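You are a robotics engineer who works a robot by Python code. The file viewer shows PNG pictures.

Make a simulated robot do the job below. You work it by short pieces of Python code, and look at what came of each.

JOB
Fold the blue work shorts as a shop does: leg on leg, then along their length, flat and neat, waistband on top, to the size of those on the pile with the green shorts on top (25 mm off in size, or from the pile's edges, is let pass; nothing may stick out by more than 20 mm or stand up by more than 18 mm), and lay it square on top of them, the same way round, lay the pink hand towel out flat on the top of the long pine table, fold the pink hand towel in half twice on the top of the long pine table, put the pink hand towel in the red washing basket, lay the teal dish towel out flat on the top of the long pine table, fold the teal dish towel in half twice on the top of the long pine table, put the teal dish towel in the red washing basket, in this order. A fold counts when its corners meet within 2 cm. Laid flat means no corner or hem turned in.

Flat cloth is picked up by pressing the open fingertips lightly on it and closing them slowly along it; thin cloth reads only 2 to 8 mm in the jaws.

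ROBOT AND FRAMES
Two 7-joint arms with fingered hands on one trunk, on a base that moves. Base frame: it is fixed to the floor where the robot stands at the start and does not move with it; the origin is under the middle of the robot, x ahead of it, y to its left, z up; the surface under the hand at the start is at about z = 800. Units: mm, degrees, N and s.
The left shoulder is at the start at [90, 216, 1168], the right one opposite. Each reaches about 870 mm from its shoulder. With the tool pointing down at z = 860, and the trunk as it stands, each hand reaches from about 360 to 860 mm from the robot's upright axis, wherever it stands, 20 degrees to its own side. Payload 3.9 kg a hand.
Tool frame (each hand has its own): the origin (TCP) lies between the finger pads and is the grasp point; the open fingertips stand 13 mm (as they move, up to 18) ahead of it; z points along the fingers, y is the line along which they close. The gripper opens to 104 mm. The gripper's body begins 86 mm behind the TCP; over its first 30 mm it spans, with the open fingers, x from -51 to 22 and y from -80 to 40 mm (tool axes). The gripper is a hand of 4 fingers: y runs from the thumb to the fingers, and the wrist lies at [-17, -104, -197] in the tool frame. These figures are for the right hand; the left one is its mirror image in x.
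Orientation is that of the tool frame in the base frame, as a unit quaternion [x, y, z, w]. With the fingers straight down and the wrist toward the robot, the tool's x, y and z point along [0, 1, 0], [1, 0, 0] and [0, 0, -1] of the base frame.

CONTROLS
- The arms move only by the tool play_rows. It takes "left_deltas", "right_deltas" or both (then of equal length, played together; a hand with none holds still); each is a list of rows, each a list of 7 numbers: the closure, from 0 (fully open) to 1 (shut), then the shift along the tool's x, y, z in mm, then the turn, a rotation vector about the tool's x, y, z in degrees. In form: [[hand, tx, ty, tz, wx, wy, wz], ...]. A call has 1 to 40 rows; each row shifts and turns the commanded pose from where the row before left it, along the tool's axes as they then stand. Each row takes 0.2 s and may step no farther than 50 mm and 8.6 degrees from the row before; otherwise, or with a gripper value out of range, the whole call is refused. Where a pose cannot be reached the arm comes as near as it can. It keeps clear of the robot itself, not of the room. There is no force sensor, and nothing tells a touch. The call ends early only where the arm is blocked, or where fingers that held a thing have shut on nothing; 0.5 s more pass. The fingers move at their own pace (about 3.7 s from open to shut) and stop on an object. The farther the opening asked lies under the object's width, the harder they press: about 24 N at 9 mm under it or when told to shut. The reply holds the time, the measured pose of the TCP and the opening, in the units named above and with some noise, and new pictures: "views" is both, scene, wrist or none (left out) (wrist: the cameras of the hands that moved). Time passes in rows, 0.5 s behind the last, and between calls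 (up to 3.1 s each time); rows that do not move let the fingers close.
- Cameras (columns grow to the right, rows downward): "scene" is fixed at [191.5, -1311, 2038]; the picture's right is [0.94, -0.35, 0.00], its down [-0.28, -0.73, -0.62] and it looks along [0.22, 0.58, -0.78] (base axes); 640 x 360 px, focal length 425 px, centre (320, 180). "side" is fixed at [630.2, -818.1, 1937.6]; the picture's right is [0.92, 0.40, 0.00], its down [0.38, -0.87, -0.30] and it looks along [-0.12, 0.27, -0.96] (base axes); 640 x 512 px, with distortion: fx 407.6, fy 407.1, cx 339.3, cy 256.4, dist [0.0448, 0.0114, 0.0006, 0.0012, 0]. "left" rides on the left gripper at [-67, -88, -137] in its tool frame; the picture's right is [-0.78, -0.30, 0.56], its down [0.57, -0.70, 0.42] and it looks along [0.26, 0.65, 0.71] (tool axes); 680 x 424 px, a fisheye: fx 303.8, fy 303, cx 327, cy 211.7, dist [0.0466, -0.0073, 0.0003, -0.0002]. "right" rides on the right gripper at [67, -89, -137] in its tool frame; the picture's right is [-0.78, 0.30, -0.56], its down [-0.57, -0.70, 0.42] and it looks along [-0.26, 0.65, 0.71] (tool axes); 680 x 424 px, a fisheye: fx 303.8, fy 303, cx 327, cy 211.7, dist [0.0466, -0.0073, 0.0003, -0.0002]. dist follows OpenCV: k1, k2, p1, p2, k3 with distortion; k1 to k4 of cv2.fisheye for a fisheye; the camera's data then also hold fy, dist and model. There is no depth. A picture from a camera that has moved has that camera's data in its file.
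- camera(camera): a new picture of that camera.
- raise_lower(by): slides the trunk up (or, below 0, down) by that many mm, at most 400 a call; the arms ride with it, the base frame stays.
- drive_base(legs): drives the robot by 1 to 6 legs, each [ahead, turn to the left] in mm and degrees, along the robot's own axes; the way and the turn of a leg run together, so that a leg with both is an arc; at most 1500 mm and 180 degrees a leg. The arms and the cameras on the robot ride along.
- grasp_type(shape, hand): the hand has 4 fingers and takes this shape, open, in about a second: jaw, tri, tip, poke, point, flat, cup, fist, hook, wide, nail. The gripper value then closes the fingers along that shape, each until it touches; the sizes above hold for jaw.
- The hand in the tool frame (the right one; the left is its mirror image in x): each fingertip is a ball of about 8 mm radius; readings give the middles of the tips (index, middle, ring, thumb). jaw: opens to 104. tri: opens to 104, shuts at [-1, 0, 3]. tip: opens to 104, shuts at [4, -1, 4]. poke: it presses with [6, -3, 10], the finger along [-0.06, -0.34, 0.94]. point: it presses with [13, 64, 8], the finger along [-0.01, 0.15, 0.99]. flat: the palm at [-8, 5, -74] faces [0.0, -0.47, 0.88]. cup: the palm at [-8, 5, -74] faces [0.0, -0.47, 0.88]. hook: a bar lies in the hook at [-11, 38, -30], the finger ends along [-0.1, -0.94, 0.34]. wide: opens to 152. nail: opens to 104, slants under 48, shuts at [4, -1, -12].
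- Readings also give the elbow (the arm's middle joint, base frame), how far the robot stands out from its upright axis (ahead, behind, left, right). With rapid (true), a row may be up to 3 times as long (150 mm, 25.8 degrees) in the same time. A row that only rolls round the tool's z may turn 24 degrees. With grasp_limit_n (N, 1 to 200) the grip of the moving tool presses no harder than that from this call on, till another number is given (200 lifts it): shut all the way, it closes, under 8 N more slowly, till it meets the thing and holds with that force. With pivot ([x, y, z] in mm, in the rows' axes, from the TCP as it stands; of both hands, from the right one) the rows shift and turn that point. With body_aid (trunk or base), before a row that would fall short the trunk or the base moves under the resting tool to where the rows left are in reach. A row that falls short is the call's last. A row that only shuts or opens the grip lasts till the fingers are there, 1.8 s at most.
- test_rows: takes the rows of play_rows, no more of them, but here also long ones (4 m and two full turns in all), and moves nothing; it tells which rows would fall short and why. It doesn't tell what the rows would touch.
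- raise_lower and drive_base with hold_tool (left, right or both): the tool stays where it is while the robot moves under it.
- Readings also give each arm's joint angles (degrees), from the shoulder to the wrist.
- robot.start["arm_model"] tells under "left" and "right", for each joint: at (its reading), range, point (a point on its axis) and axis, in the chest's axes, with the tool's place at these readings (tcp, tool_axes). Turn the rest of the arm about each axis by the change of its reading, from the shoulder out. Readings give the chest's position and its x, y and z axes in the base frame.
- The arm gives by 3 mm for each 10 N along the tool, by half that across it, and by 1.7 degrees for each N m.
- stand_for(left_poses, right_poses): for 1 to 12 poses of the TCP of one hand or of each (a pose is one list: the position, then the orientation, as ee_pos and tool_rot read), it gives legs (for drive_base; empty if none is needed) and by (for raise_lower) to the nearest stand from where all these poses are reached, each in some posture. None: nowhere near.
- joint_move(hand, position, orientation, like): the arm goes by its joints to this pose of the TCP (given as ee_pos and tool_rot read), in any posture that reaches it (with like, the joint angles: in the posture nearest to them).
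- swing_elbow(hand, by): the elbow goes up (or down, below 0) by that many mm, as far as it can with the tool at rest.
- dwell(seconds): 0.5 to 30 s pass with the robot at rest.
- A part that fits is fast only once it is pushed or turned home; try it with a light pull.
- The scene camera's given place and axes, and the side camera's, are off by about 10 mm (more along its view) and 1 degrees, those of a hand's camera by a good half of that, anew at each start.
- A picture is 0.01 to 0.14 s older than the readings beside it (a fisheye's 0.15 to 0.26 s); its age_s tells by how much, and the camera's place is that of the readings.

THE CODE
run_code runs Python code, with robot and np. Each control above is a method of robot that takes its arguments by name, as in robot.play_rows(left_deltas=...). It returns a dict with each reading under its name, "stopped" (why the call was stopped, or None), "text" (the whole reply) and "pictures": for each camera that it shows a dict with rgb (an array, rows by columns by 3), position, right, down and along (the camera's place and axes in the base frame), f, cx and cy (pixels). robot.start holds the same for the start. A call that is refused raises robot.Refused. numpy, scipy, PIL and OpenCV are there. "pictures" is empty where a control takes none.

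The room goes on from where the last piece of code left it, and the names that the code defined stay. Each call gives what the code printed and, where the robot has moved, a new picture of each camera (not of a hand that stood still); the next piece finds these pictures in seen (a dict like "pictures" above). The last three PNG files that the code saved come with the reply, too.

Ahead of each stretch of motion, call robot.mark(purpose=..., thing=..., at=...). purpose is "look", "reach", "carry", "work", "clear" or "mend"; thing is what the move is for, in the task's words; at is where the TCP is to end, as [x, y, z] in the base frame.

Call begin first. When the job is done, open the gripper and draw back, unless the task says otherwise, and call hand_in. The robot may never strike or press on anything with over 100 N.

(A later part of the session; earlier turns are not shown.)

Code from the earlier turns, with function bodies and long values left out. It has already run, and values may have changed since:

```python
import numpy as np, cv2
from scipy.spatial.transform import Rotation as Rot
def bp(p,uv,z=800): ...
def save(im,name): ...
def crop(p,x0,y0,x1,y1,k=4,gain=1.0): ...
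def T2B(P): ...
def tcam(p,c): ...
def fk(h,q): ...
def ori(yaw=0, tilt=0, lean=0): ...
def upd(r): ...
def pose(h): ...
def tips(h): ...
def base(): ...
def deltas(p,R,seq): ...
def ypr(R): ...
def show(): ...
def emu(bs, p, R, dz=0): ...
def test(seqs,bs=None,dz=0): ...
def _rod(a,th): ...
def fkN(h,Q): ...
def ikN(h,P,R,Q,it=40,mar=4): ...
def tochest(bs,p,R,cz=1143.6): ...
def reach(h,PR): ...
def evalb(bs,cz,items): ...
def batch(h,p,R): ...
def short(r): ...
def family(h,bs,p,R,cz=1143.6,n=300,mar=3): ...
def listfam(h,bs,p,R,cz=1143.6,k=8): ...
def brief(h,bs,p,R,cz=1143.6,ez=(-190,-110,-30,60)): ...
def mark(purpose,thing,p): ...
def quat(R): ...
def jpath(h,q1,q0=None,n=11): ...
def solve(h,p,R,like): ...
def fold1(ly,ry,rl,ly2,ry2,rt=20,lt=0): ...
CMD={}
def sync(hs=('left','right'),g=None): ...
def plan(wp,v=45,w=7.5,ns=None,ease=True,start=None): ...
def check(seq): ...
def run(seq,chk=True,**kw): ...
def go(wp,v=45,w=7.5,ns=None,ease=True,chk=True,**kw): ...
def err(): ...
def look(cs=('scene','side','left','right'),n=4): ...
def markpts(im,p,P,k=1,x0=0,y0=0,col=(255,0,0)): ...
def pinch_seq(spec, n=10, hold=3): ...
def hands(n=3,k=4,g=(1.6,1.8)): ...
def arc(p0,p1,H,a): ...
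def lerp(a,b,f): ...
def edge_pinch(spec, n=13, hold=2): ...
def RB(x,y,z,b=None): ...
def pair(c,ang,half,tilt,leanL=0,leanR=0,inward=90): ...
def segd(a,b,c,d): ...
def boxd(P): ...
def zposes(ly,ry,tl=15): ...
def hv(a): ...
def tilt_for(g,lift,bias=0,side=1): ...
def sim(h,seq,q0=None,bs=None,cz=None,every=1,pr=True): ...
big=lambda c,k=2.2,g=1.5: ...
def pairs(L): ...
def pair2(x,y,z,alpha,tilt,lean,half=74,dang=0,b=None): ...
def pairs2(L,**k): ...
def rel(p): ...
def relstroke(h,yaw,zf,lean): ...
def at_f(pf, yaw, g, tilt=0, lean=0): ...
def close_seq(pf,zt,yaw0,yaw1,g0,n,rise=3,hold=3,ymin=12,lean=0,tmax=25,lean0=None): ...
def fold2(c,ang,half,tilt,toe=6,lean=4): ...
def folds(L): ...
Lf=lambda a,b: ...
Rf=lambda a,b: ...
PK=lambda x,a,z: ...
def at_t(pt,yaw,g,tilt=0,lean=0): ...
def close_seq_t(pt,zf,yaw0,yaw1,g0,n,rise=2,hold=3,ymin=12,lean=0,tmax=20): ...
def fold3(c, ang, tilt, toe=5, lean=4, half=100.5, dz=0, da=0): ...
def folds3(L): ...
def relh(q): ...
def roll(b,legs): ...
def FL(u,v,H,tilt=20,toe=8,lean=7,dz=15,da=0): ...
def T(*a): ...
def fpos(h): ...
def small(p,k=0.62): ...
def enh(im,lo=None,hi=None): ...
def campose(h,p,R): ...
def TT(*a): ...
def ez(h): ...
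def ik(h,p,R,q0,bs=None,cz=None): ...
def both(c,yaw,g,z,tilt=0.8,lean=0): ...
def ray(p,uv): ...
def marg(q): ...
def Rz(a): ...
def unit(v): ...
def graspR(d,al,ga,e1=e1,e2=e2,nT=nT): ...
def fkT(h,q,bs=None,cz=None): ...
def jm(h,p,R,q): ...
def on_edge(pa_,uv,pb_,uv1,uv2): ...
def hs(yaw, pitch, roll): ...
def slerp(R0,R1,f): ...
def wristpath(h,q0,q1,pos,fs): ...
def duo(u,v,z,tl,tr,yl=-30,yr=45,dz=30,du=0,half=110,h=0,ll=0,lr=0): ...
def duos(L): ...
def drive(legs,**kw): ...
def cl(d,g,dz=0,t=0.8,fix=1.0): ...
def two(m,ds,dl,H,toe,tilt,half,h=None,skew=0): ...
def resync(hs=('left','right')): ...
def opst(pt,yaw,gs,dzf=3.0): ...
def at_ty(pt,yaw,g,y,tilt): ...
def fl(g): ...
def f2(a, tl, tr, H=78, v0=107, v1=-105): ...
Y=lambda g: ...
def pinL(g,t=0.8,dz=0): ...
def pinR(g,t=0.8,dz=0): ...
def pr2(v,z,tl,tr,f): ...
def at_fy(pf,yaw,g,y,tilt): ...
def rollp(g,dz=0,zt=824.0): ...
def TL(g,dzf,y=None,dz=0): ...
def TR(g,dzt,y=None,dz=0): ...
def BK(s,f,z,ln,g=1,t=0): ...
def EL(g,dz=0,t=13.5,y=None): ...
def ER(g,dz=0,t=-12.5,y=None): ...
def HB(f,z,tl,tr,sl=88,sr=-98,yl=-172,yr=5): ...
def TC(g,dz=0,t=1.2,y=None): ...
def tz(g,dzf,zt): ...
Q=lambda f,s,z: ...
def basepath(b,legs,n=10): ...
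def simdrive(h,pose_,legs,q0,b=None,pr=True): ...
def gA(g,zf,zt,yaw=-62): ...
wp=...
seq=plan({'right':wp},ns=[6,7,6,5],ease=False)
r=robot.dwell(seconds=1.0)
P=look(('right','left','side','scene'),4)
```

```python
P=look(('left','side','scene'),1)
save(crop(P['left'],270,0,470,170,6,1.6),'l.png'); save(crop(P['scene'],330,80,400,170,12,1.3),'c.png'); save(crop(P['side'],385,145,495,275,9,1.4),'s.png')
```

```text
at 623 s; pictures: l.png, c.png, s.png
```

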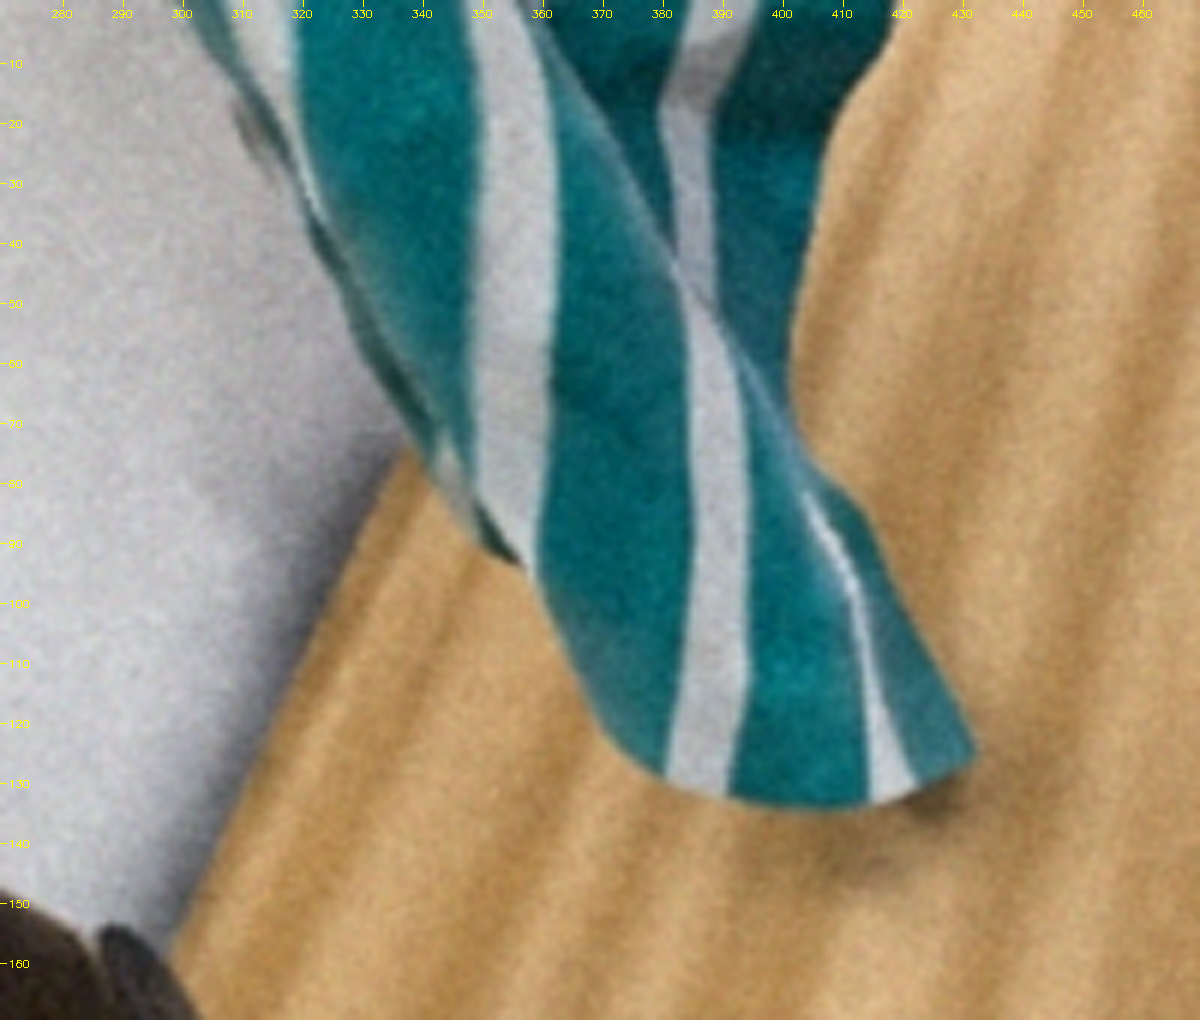

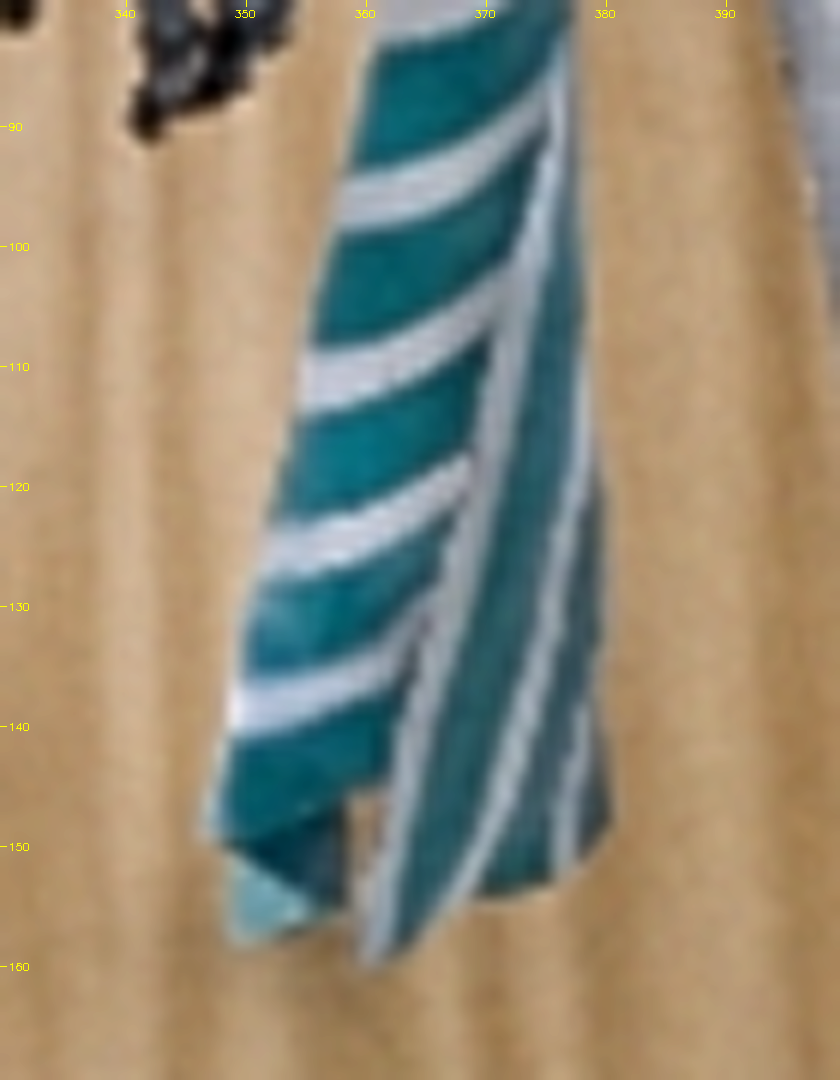

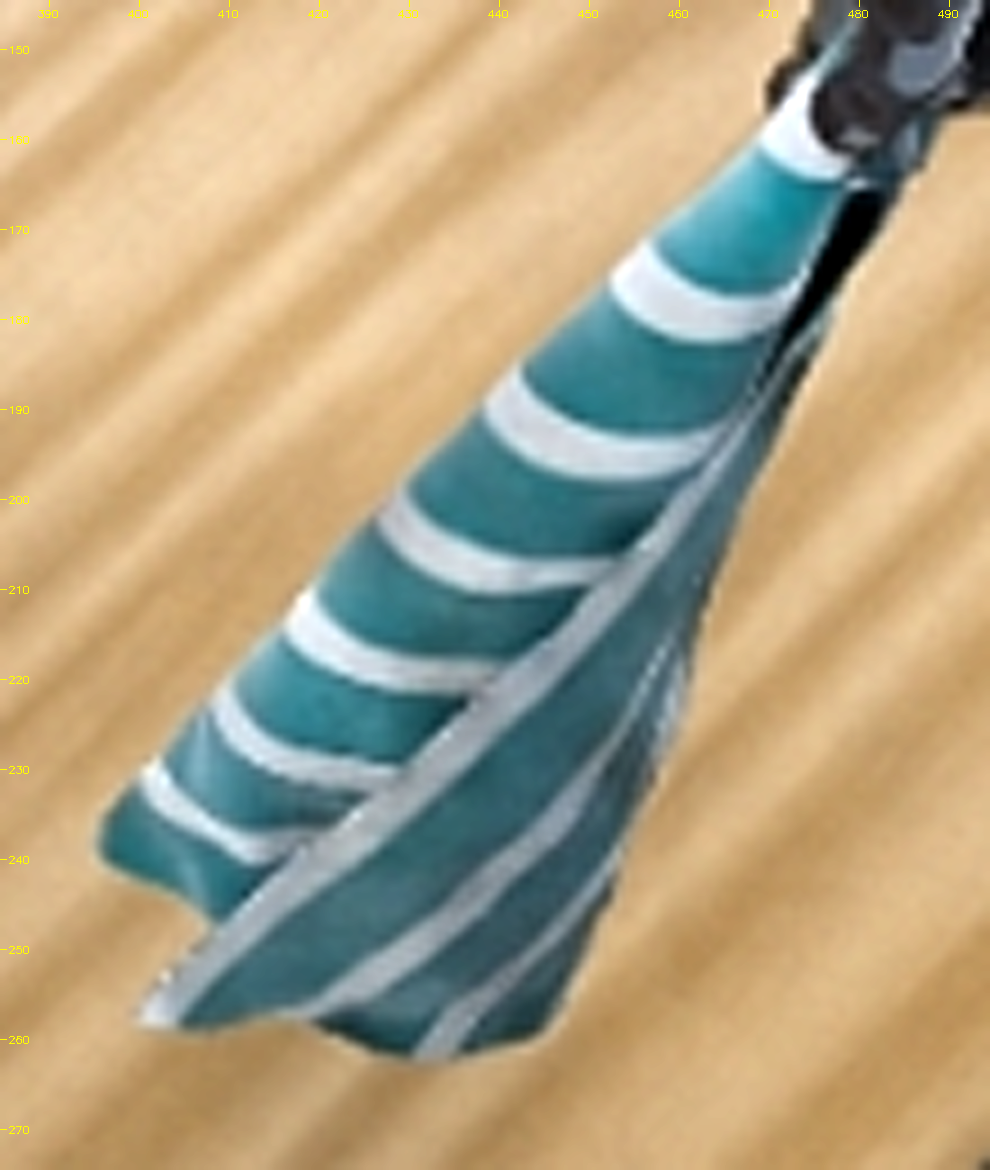

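```python
W=T(('side',(400,258)),('scene',(360,160))); print('white corner',W, np.linalg.norm(W[0]-pose('right')[0]))
B=T(('left',(432.5,126)),('scene',(349,158))); print('bottom',B, np.linalg.norm(B[0]-pose('right')[0]))
print('cone bottom',T(('side',(395.5,239)),('scene',(346.5,149))))
print('stripe7',T(('side',(401,230)),('scene',(348.7,138.5))))
print('stripe4',T(('side',(428,200.5)),('scene',(357.5,96))))
print('far lobe',T(('side',(445,259)),('scene',(380.5,148))))
print('hem mid',T(('side',(429,230)),('scene',(366.5,128))),T(('side',(452,208)),('scene',(372,102))))
```

```text
white corner (array([ 784., -227.,  947.]), array([0., 0.])) 460.7471302290828
bottom (array([763., -91., 804.]), array([0.2, 0.2])) 600.9090027332264
cone bottom (array([ 741., -203.,  976.]), array([4.6, 4.6]))
stripe7 (array([ 744., -193., 1019.]), array([1.5, 1.5]))
stripe4 (array([ 765., -169., 1183.]), array([1.8, 1.8]))
far lobe (array([ 870., -134.,  906.]), array([0.1, 0.1]))
hem mid (array([ 801., -157., 1036.]), array([4.5, 4.5])) (array([ 814., -121., 1120.]), array([6.2, 6.2]))
at 623 s; pictures: none, as the robot has not moved
```

```python
wp=[(np.array([740,-90,1425.]),ori(35,25,0),1),(np.array([660,-40,1430.]),ori(85,10,0),1),(np.array([580,-10,1430.]),ori(132,0,0),1)]
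seq=plan({'right':wp},ns=[7,8,8],ease=False)
o=sim('right',seq['right'],every=2); print(check(seq))
def pin(az,pitch):
    # left hand: z along azimuth az pitched down, y horizontal at az+90
    return hs(az,-pitch,0)
Rl=pin(180,42); print(Rl.round(2))
sl=plan({'left':[(np.array([730,60,1050.]),Rl,0.55)]},ns=[10],ease=False)
o=sim('left',sl['left'],every=2)
o=sim('left',[(np.array([655,30,990.]),Rl,0.55)],q0=o[-1][0])
```

```text
0 [ 792. -140. 1405.] e 0.0 [90, 48, -43, 121, 40, -99, 69] el [ 594. -467. 1308.] wr [ 594. -174. 1502.] box 272.0
2 [ 775. -122. 1414.] e 0.0 [90, 47, -38, 120, 49, -95, 63] el [ 594. -465. 1309.] wr [ 592. -187. 1524.] box 284.0
4 [ 758. -105. 1421.] e 0.0 [90, 46, -33, 118, 58, -92, 56] el [ 596. -461. 1309.] wr [ 596. -198. 1543.] box 300.0
6 [ 740.  -90. 1425.] e 0.0 [90, 44, -29, 116, 66, -90, 49] el [ 599. -454. 1308.] wr [ 604. -206. 1559.] box 317.0
8 [ 721.  -76. 1427.] e 0.0 [90, 42, -26, 112, 76, -89, 39] el [ 603. -444. 1309.] wr [ 617. -209. 1572.] box 335.0
10 [ 701.  -62. 1429.] e 0.0 [92, 39, -23, 108, 85, -89, 28] el [ 607. -428. 1312.] wr [ 632. -206. 1585.] box 355.0
12 [ 680.  -50. 1430.] e 0.0 [94, 35, -21, 102, 94, -92, 19] el [ 612. -408. 1317.] wr [ 648. -195. 1596.] box 374.0
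14 [ 660.  -40. 1430.] e 0.0 [96, 30, -20, 96, 102, -95, 10] el [ 614. -385. 1324.] wr [ 665. -178. 1605.] box 393.0
16 [ 640.  -31. 1430.] e 0.0 [98, 27, -19, 91, 107, -99, 1] el [ 615. -363. 1330.] wr [ 669. -158. 1611.] box 400.0
18 [ 620.  -23. 1430.] e 0.0 [101, 23, -18, 87, 112, -103, -6] el [ 613. -341. 1338.] wr [ 671. -134. 1617.] box 405.0
20 [ 600.  -16. 1430.] e 0.0 [104, 19, -17, 82, 116, -107, -14] el [ 609. -317. 1346.] wr [ 669. -106. 1622.] box 407.0
22 [ 580.  -10. 1430.] e 0.0 [108, 16, -19, 77, 122, -111, -21] el [ 601. -299. 1361.] wr [ 662.  -76. 1627.] box 405.0
None
[[ 0.7 -0.  -0.7]
 [-0.  -1.   0. ]
 [-0.7  0.  -0.7]]
0 [725. 143. 982.] e 0.0 [55, 103, -66, 127, 111, -38, -20] el [ 383.  369. 1304.] wr [ 686.  239. 1180.] box 395.0
2 [726. 124. 997.] e 0.0 [58, 94, -64, 116, 124, -54, -29] el [ 420.  364. 1286.] wr [ 734.  236. 1191.] box 431.0
4 [ 727.  106. 1012.] e 0.0 [61, 85, -63, 105, 132, -69, -34] el [ 461.  351. 1266.] wr [ 782.  225. 1193.] box 466.0
6 [ 728.   88. 1028.] e 0.0 [64, 75, -62, 93, 137, -83, -36] el [ 503.  327. 1248.] wr [ 827.  207. 1188.] box 498.0
8 [ 729.   69. 1042.] e 0.0 [67, 64, -63, 81, 141, -96, -37] el [ 542.  295. 1232.] wr [ 869.  180. 1177.] box 526.0
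9 [ 730.   60. 1050.] e 0.0 [69, 59, -63, 75, 143, -103, -37] el [ 559.  275. 1225.] wr [ 887.  165. 1169.] box 538.0
0 [655.  30. 990.] e 0.0 [61, 66, -65, 96, 142, -88, -37] el [ 525.  308. 1211.] wr [ 812.  135. 1109.] box 457.0
at 623 s; pictures: scene, side
```

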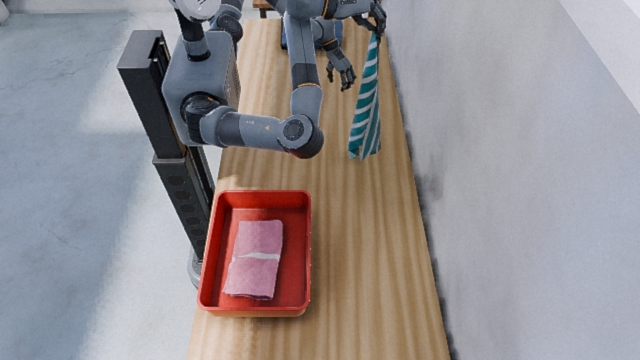

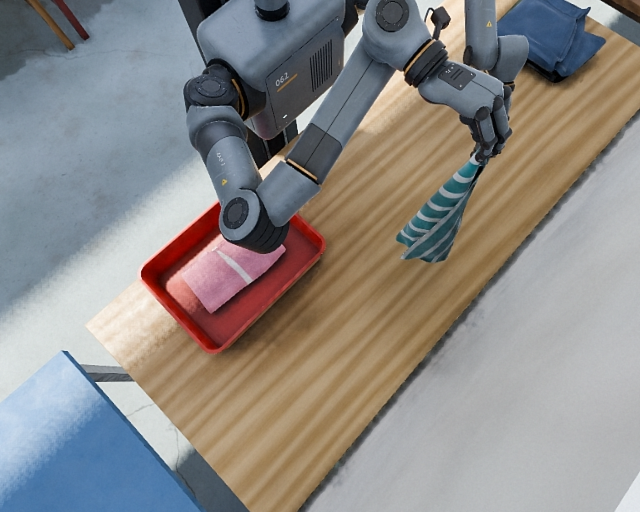

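```python
wr=[(np.array([745,-95,1425.]),ori(32,27,0),1),(np.array([670,-50,1435.]),ori(78,16,0),1),(np.array([590,-20,1435.]),ori(122,8,0),1)]
Rl=pin(180,52)
pl,Rl0,_=CMD['left']
from scipy.spatial.transform import Slerp
def slerpR(A,B,f): return Slerp([0,1],Rot.from_matrix([A,B]))(f).as_matrix()
tl=np.array([770,110,1035.])
wl=[(pl+(tl-pl)*f,slerpR(Rl0,Rl,f),0.5) for f in (0.33,0.67,1.0)]
seq=plan({'right':wr,'left':wl},ns=[9,9,10],ease=True)
o=sim('left',seq['left'],every=9); o=sim('right',seq['right'],every=9); print(check(seq))
robot.mark(purpose='reach',thing='teal dish towel',at=[float(a) for a in T2B(tl).round(1)])
r=run(seq); show()
r=robot.dwell(seconds=1.5); upd(r)
P=look(('left','side','scene'),1)
save(big('left',2.0,1.5),'l.png'); save(crop(P['scene'],250,0,410,170,7,1.3),'c.png'); save(crop(P['side'],330,40,530,260,5,1.4),'s.png')
```

```text
0 [725. 152. 976.] e 0.0 [52, 106, -68, 131, 100, -31, -12] el [ 369.  370. 1310.] wr [ 667.  239. 1172.] box 379.0
9 [740. 138. 995.] e 0.0 [58, 93, -63, 113, 125, -55, -34] el [ 425.  363. 1281.] wr [ 744.  248. 1189.] box 447.0
18 [ 755.  124. 1015.] e 0.0 [63, 77, -62, 91, 133, -80, -43] el [ 494.  333. 1249.] wr [ 828.  241. 1191.] box 514.0
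27 [ 768.  111. 1033.] e 0.0 [69, 61, -62, 69, 136, -101, -48] el [ 554.  281. 1230.] wr [ 897.  218. 1181.] box 566.0
29 [ 770.  110. 1035.] e 0.0 [70, 59, -62, 66, 136, -104, -49] el [ 561.  273. 1228.] wr [ 904.  215. 1179.] box 571.0
0 [ 798. -148. 1401.] e 0.0 [90, 48, -45, 121, 37, -101, 72] el [ 594. -467. 1308.] wr [ 596. -169. 1493.] box 268.0
9 [ 745.  -95. 1425.] e 0.0 [89, 45, -30, 117, 63, -90, 52] el [ 598. -458. 1307.] wr [ 599. -206. 1553.] box 309.0
18 [ 670.  -50. 1435.] e 0.0 [92, 34, -19, 102, 97, -90, 15] el [ 613. -408. 1309.] wr [ 654. -205. 1595.] box 378.0
27 [ 599.  -22. 1435.] e 0.0 [100, 21, -15, 86, 117, -103, -10] el [ 615. -333. 1329.] wr [ 674. -134. 1613.] box 404.0
29 [ 590.  -20. 1435.] e 0.0 [101, 19, -15, 84, 119, -105, -13] el [ 614. -323. 1332.] wr [ 674. -122. 1615.] box 405.0
None
t 629.3 stopped None base [ 246.2 -129.7   -0.3] chest z 1229.1
left [ 770.5  109.8 1034.3] ypr [-90.1   0.1 -38. ] gap 49.9 q [70.0, 58.0, -62.0, 66.0, 136.0, -104.0, -49.0] elb [ 563.  275. 1227.]
   tips [[-11.0, 33.9, 4.8], [11.3, 34.6, 4.2], [31.6, 34.5, -0.1], [0.4, -34.5, 3.6]]
right [ 593.8  -18.7 1436.8] ypr [122.    8.1   0.5] gap 0.0 q [102.0, 22.0, -18.0, 83.0, 122.0, -103.0, -14.0] elb [ 612. -330. 1342.]
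   tips [[6.8, 0.1, 2.8], [-11.3, 5.8, 4.8], [-29.3, 0.9, 0.5], [-3.3, -6.2, 3.5]]
at 633 s; pictures: scene, right, left, side, l.png, c.png, s.png
```

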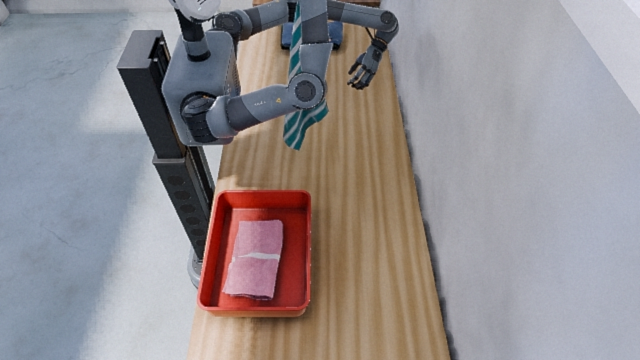

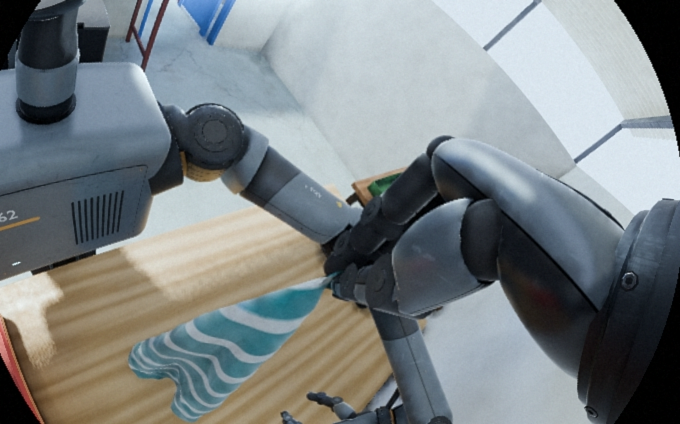

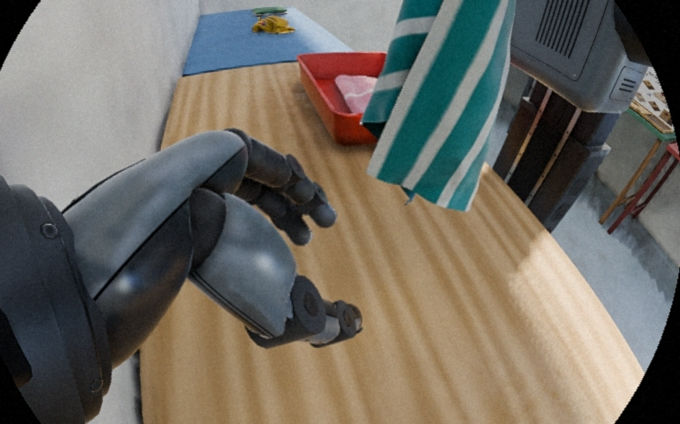

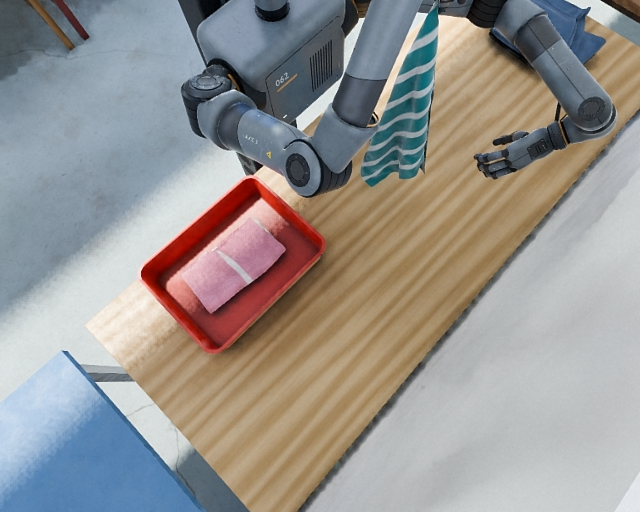

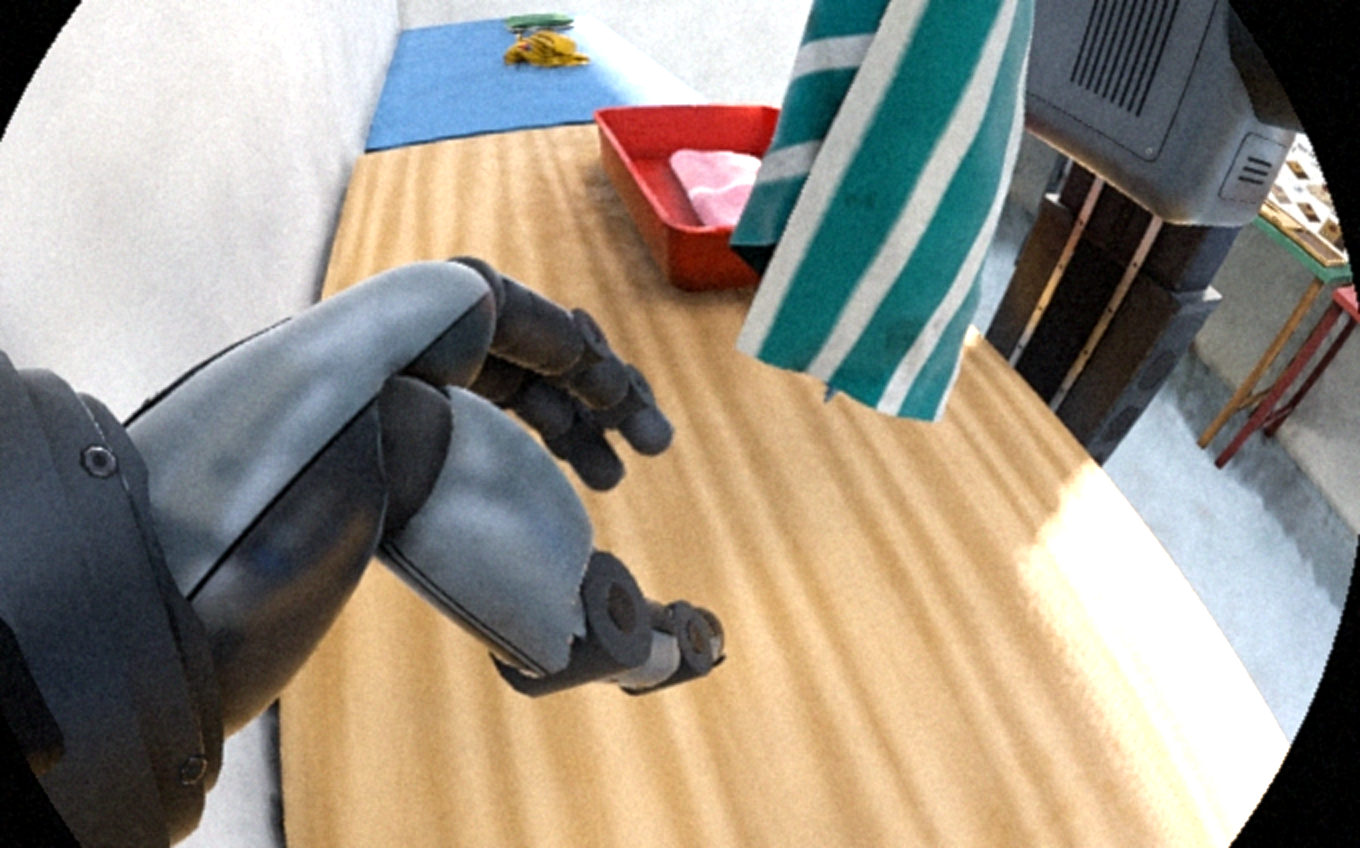

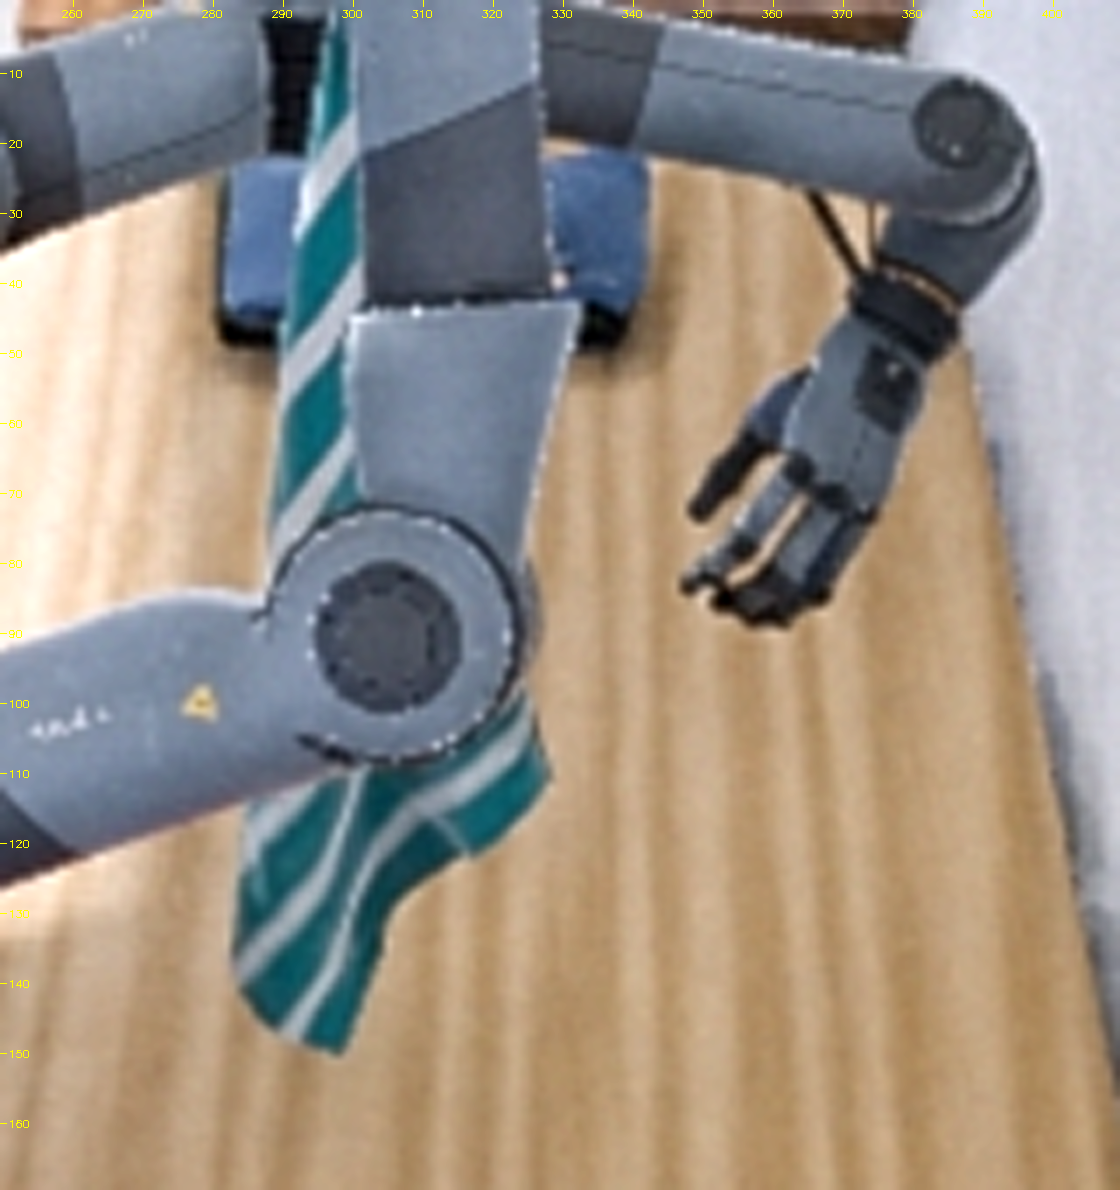

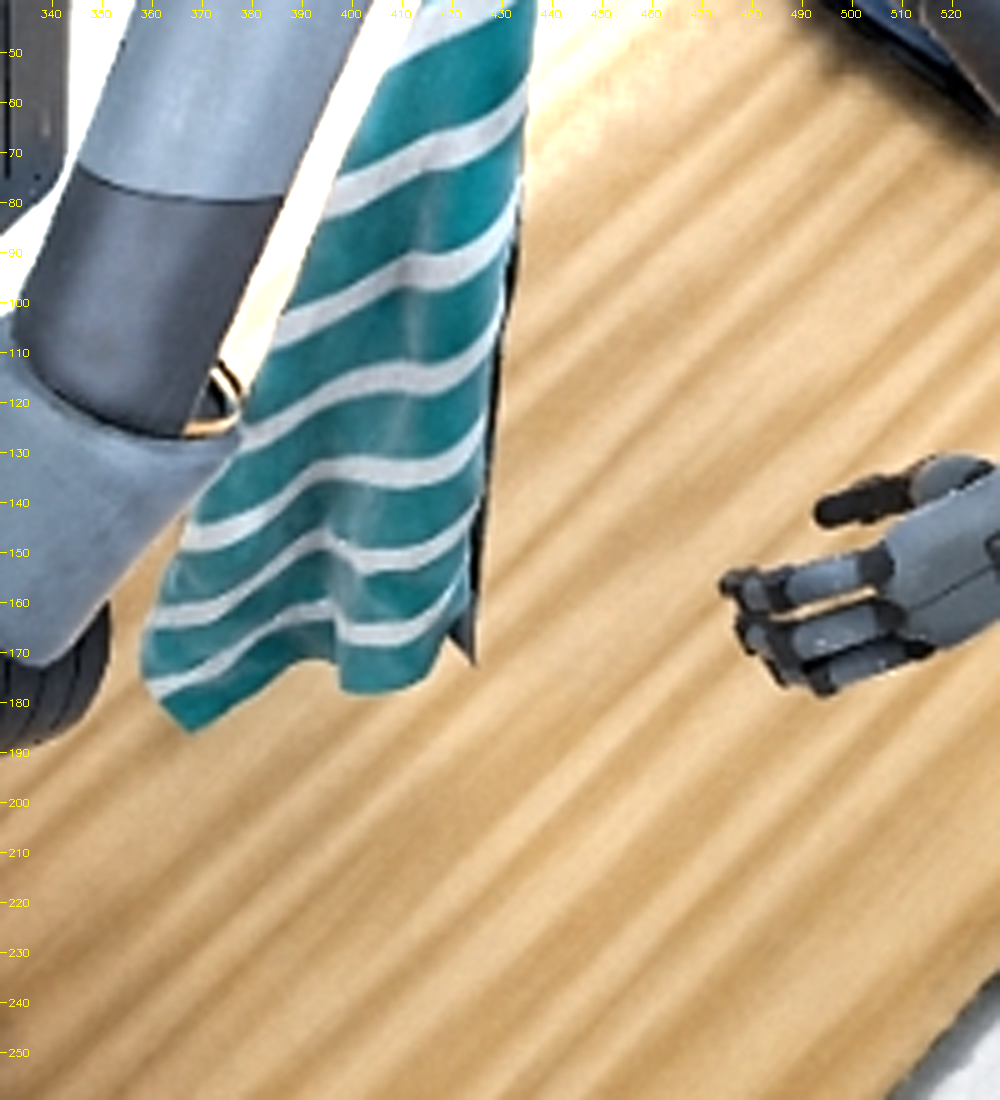

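```python
def lowest_left(p,x0,y0,x1,y1):
    im=p['rgb'].astype(int); return im[y0:y1,x0:x1]
print(T(('left',(368.5,173.5)),('side',(424.5,173))))
ims=[]
for i in range(4):
    Q_=look(('left','side'),1)
    ims.append(np.vstack([crop(Q_['left'],345,100,485,220,2,1.4)[:240,:280],crop(Q_['side'],385,130,455,190,4,1.4)[:240,:280]]))
save(np.hstack(ims),'seq.png'); P=dict(P,**Q_)
save(crop(P['left'],340,80,490,230,7,1.4),'l.png');save(crop(P['side'],385,130,455,190,14,1.4),'s.png')
```

```text
(array([683., -16., 985.]), array([0.3, 0.3]))
at 633 s; pictures: seq.png, l.png, s.png
```

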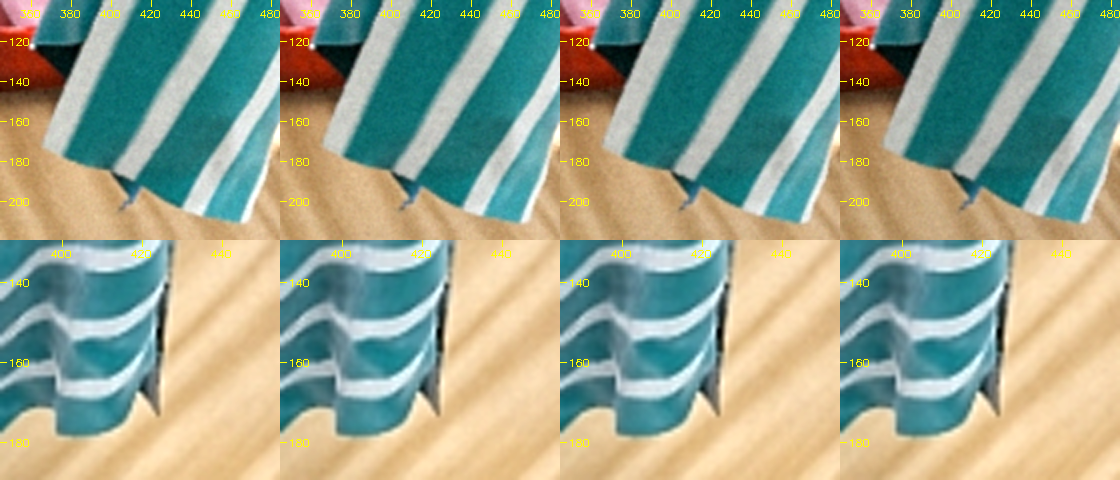

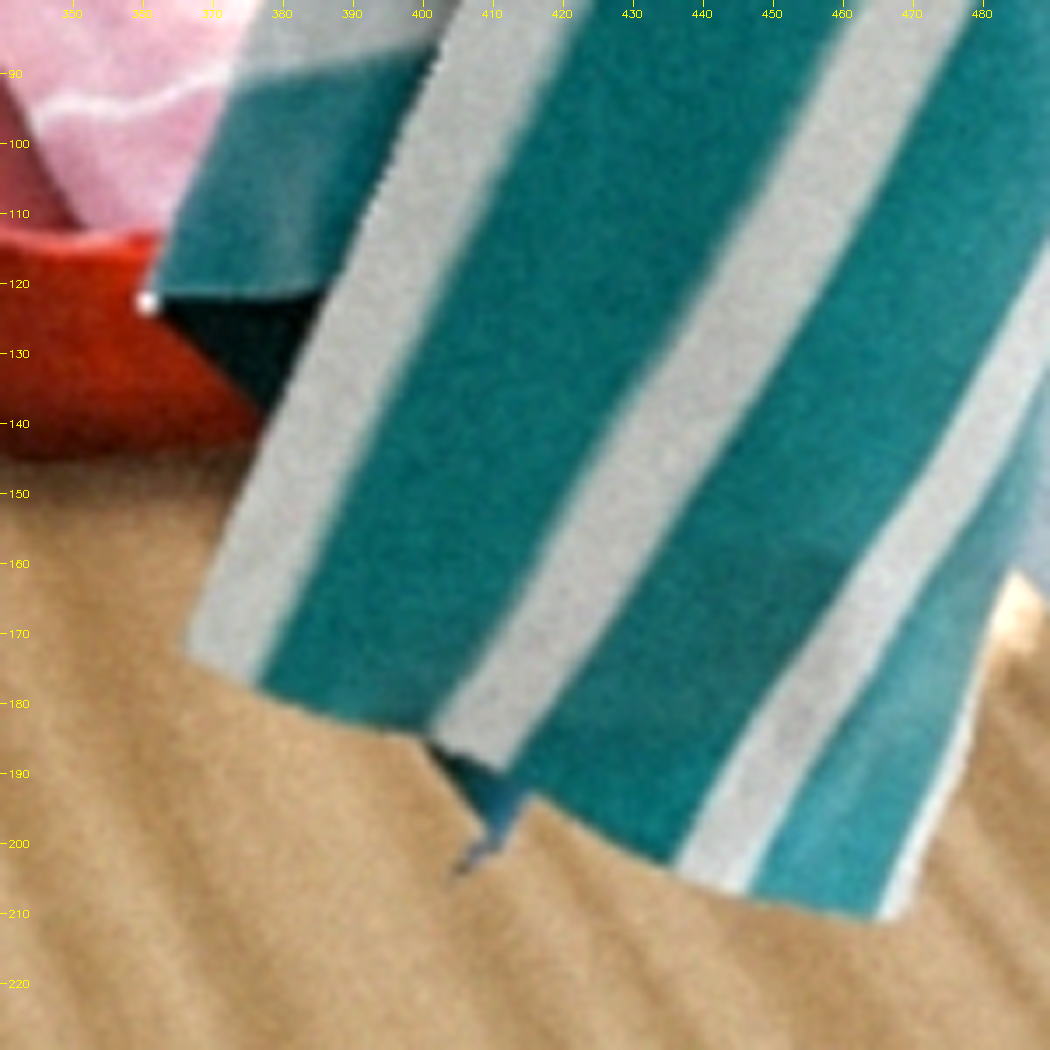

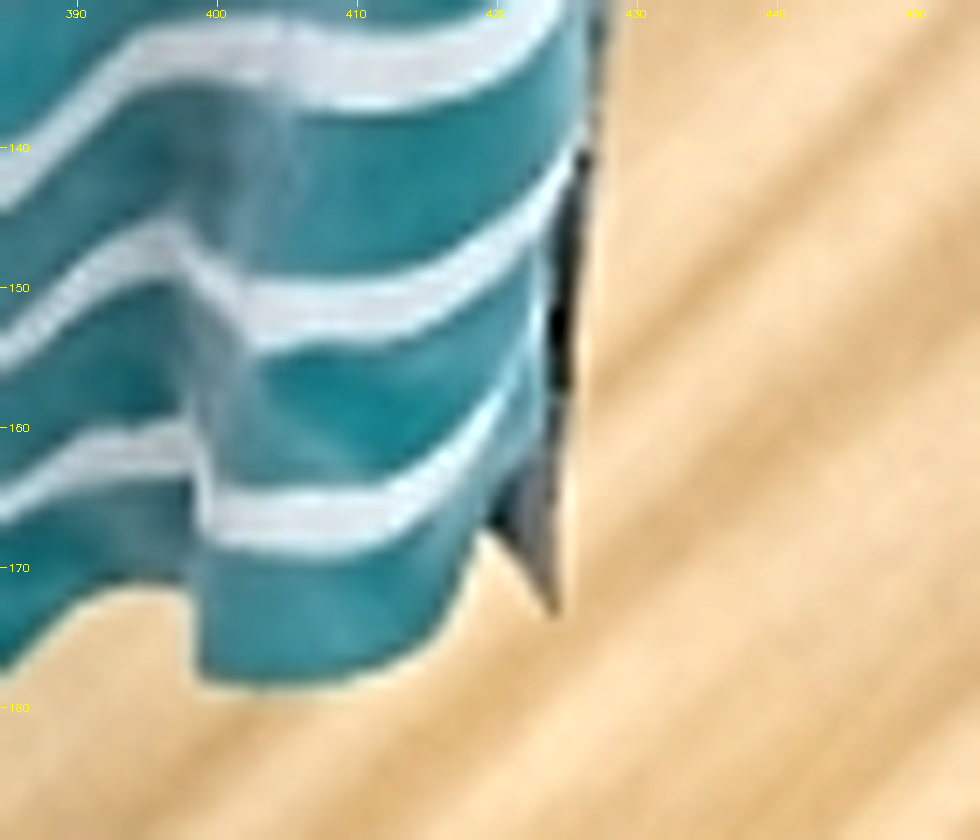

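```python
Wc,res=T(('left',(365.5,173)),('side',(424.3,173.7))); print(Wc,res)
hem=pose('right')[0]-Wc; hem/=np.linalg.norm(hem); print('hem',hem.round(2))
cl=np.array(P['left']['position']) if False else None
def raypts(p,uv,zs): return np.array([bp(p,uv,z)[0] for z in zs])
for uv,dist in [((376.5,178.5),16),((400.5,185),55),((435,203),110),((464,211),165)]:
    pts=raypts(P['left'],uv,np.arange(900,1050,1.0))
    k=np.argmin(np.abs((pts-Wc)@hem)); d=pts[k]-Wc
    print(uv,pts[k].round(),'dist %.0f (expect %d)'%(np.linalg.norm(d),dist),'az %.0f'%np.degrees(np.arctan2(d[1],d[0])))
for s in [(416,174.5),(418.5,167),(412,177)]: print(T(('left',(360.5,122)),('side',s)))
print(T(('left',(360.5,122)),('scene',(328,110.5))),T(('side',(416,174.5)),('scene',(328,110.5))))
```

```text
[684. -18. 984.] [0.5 0.5]
hem [-0.2 -0.   1. ]
(376.5, 178.5) [675. -10. 982.] dist 12 (expect 16) az 136
(400.5, 185) [652.   2. 978.] dist 38 (expect 55) az 149
(435, 203) [623.  30. 972.] dist 79 (expect 110) az 142
(464, 211) [590.  44. 965.] dist 115 (expect 165) az 147
(array([ 679.,  -56., 1024.]), array([1.4, 1.4]))
(array([ 678.,  -44., 1033.]), array([7.9, 7.9]))
(array([ 674.,  -66., 1018.]), array([1.2, 1.2]))
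(array([ 679.,  -57., 1023.]), array([0.9, 0.9])) (array([ 678.,  -56., 1023.]), array([0.5, 0.5]))
at 633 s; pictures: none, as the robot has not moved
```

```python
for s in (1,1.5,2,2.5,3): print(s,T(('left',(400.5,185)),('side',(424.3-5.3*s,173.7-6.7*s))))
Rl=pin(168,46); pre=np.array([728,-22,1018.])
seq=plan({'left':[(np.array([752,20,1028.]),slerpR(CMD['left'][1],Rl,0.7),0.55),(pre,Rl,0.58)]},ns=[4,3],ease=False)
o=sim('left',seq['left'],every=2); o=sim('left',[(np.array([664,-10,999.]),Rl,1)],q0=o[-1][0]); print(check(seq))
```

```text
1 (array([654.,  -3., 973.]), array([5., 5.]))
1.5 (array([647.,  -3., 973.]), array([0.6, 0.6]))
2 (array([641.,  -3., 973.]), array([6.1, 6.1]))
2.5 (array([635.,  -4., 974.]), array([11.7, 11.7]))
3 (array([629.,  -4., 975.]), array([17.3, 17.3]))
0 [ 767.   84. 1034.] e 0.0 [70, 56, -63, 67, 136, -104, -47] el [ 569.  263. 1225.] wr [ 907.  183. 1176.] box 563.0
2 [ 758.   39. 1030.] e 0.0 [71, 51, -63, 69, 136, -103, -45] el [ 582.  242. 1219.] wr [ 910.  127. 1167.] box 549.0
4 [ 745.    4. 1025.] e 0.0 [72, 48, -64, 70, 137, -103, -43] el [ 591.  227. 1213.] wr [ 906.   82. 1158.] box 537.0
6 [ 728.  -22. 1018.] e 0.0 [72, 46, -65, 73, 137, -101, -41] el [ 594.  220. 1208.] wr [ 895.   49. 1148.] box 521.0
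0 [664. -10. 999.] e 0.0 [66, 57, -66, 93, 138, -93, -39] el [ 560.  271. 1206.] wr [ 831.   61. 1129.] box 459.0
None
at 633 s; pictures: scene, side
```

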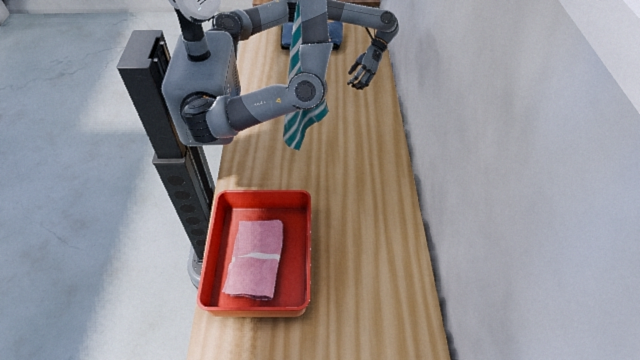

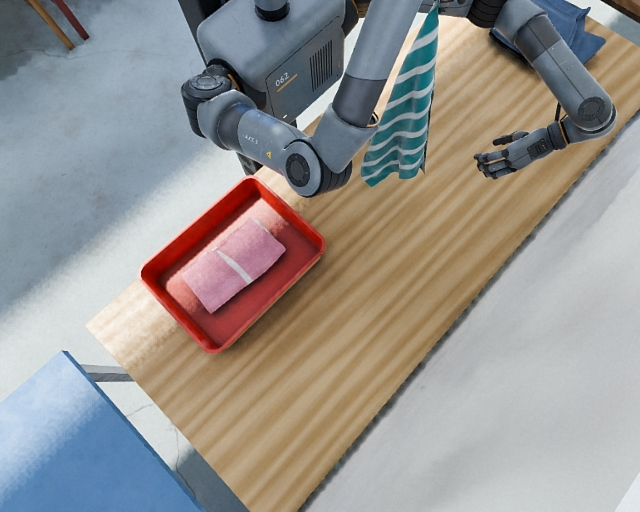

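```python
Rl=pin(165,42); pre=np.array([722,-25,1014.])
seq=plan({'left':[(np.array([750,18,1026.]),slerpR(CMD['left'][1],Rl,0.7),0.55),(pre,Rl,0.58)]},ns=[4,3],ease=False)
mark('reach','teal dish towel',np.array([664,-10,998.]))
r=run(seq); show()
Pp=P; P=look(('left','side'),2)
save(crop(P['left'],230,100,480,400,4,1.4),'l.png');save(crop(P['side'],385,120,495,210,10,1.4),'s.png')
```

```text
t 634.4 stopped None base [ 246.2 -129.7   -0.3] chest z 1229.3
left [ 722.5  -26.1 1013.4] ypr [-105.     0.1  -47.9] gap 43.8 q [71.0, 42.0, -65.0, 70.0, 137.0, -105.0, -40.0] elb [ 601.  205. 1198.]
   tips [[-9.3, 28.7, 4.2], [10.3, 29.9, 3.5], [31.6, 30.5, 0.8], [-0.1, -29.9, 3.2]]
right [ 594.1  -19.2 1436.4] ypr [122.    8.2   0.5] gap 0.0 q [102.0, 22.0, -17.0, 83.0, 122.0, -103.0, -14.0] elb [ 612. -330. 1342.]
   tips [[6.8, 0.1, 2.8], [-11.3, 5.8, 4.8], [-29.3, 0.9, 0.5], [-3.3, -6.2, 3.5]]
at 635 s; pictures: scene, left, side, l.png, s.png
```

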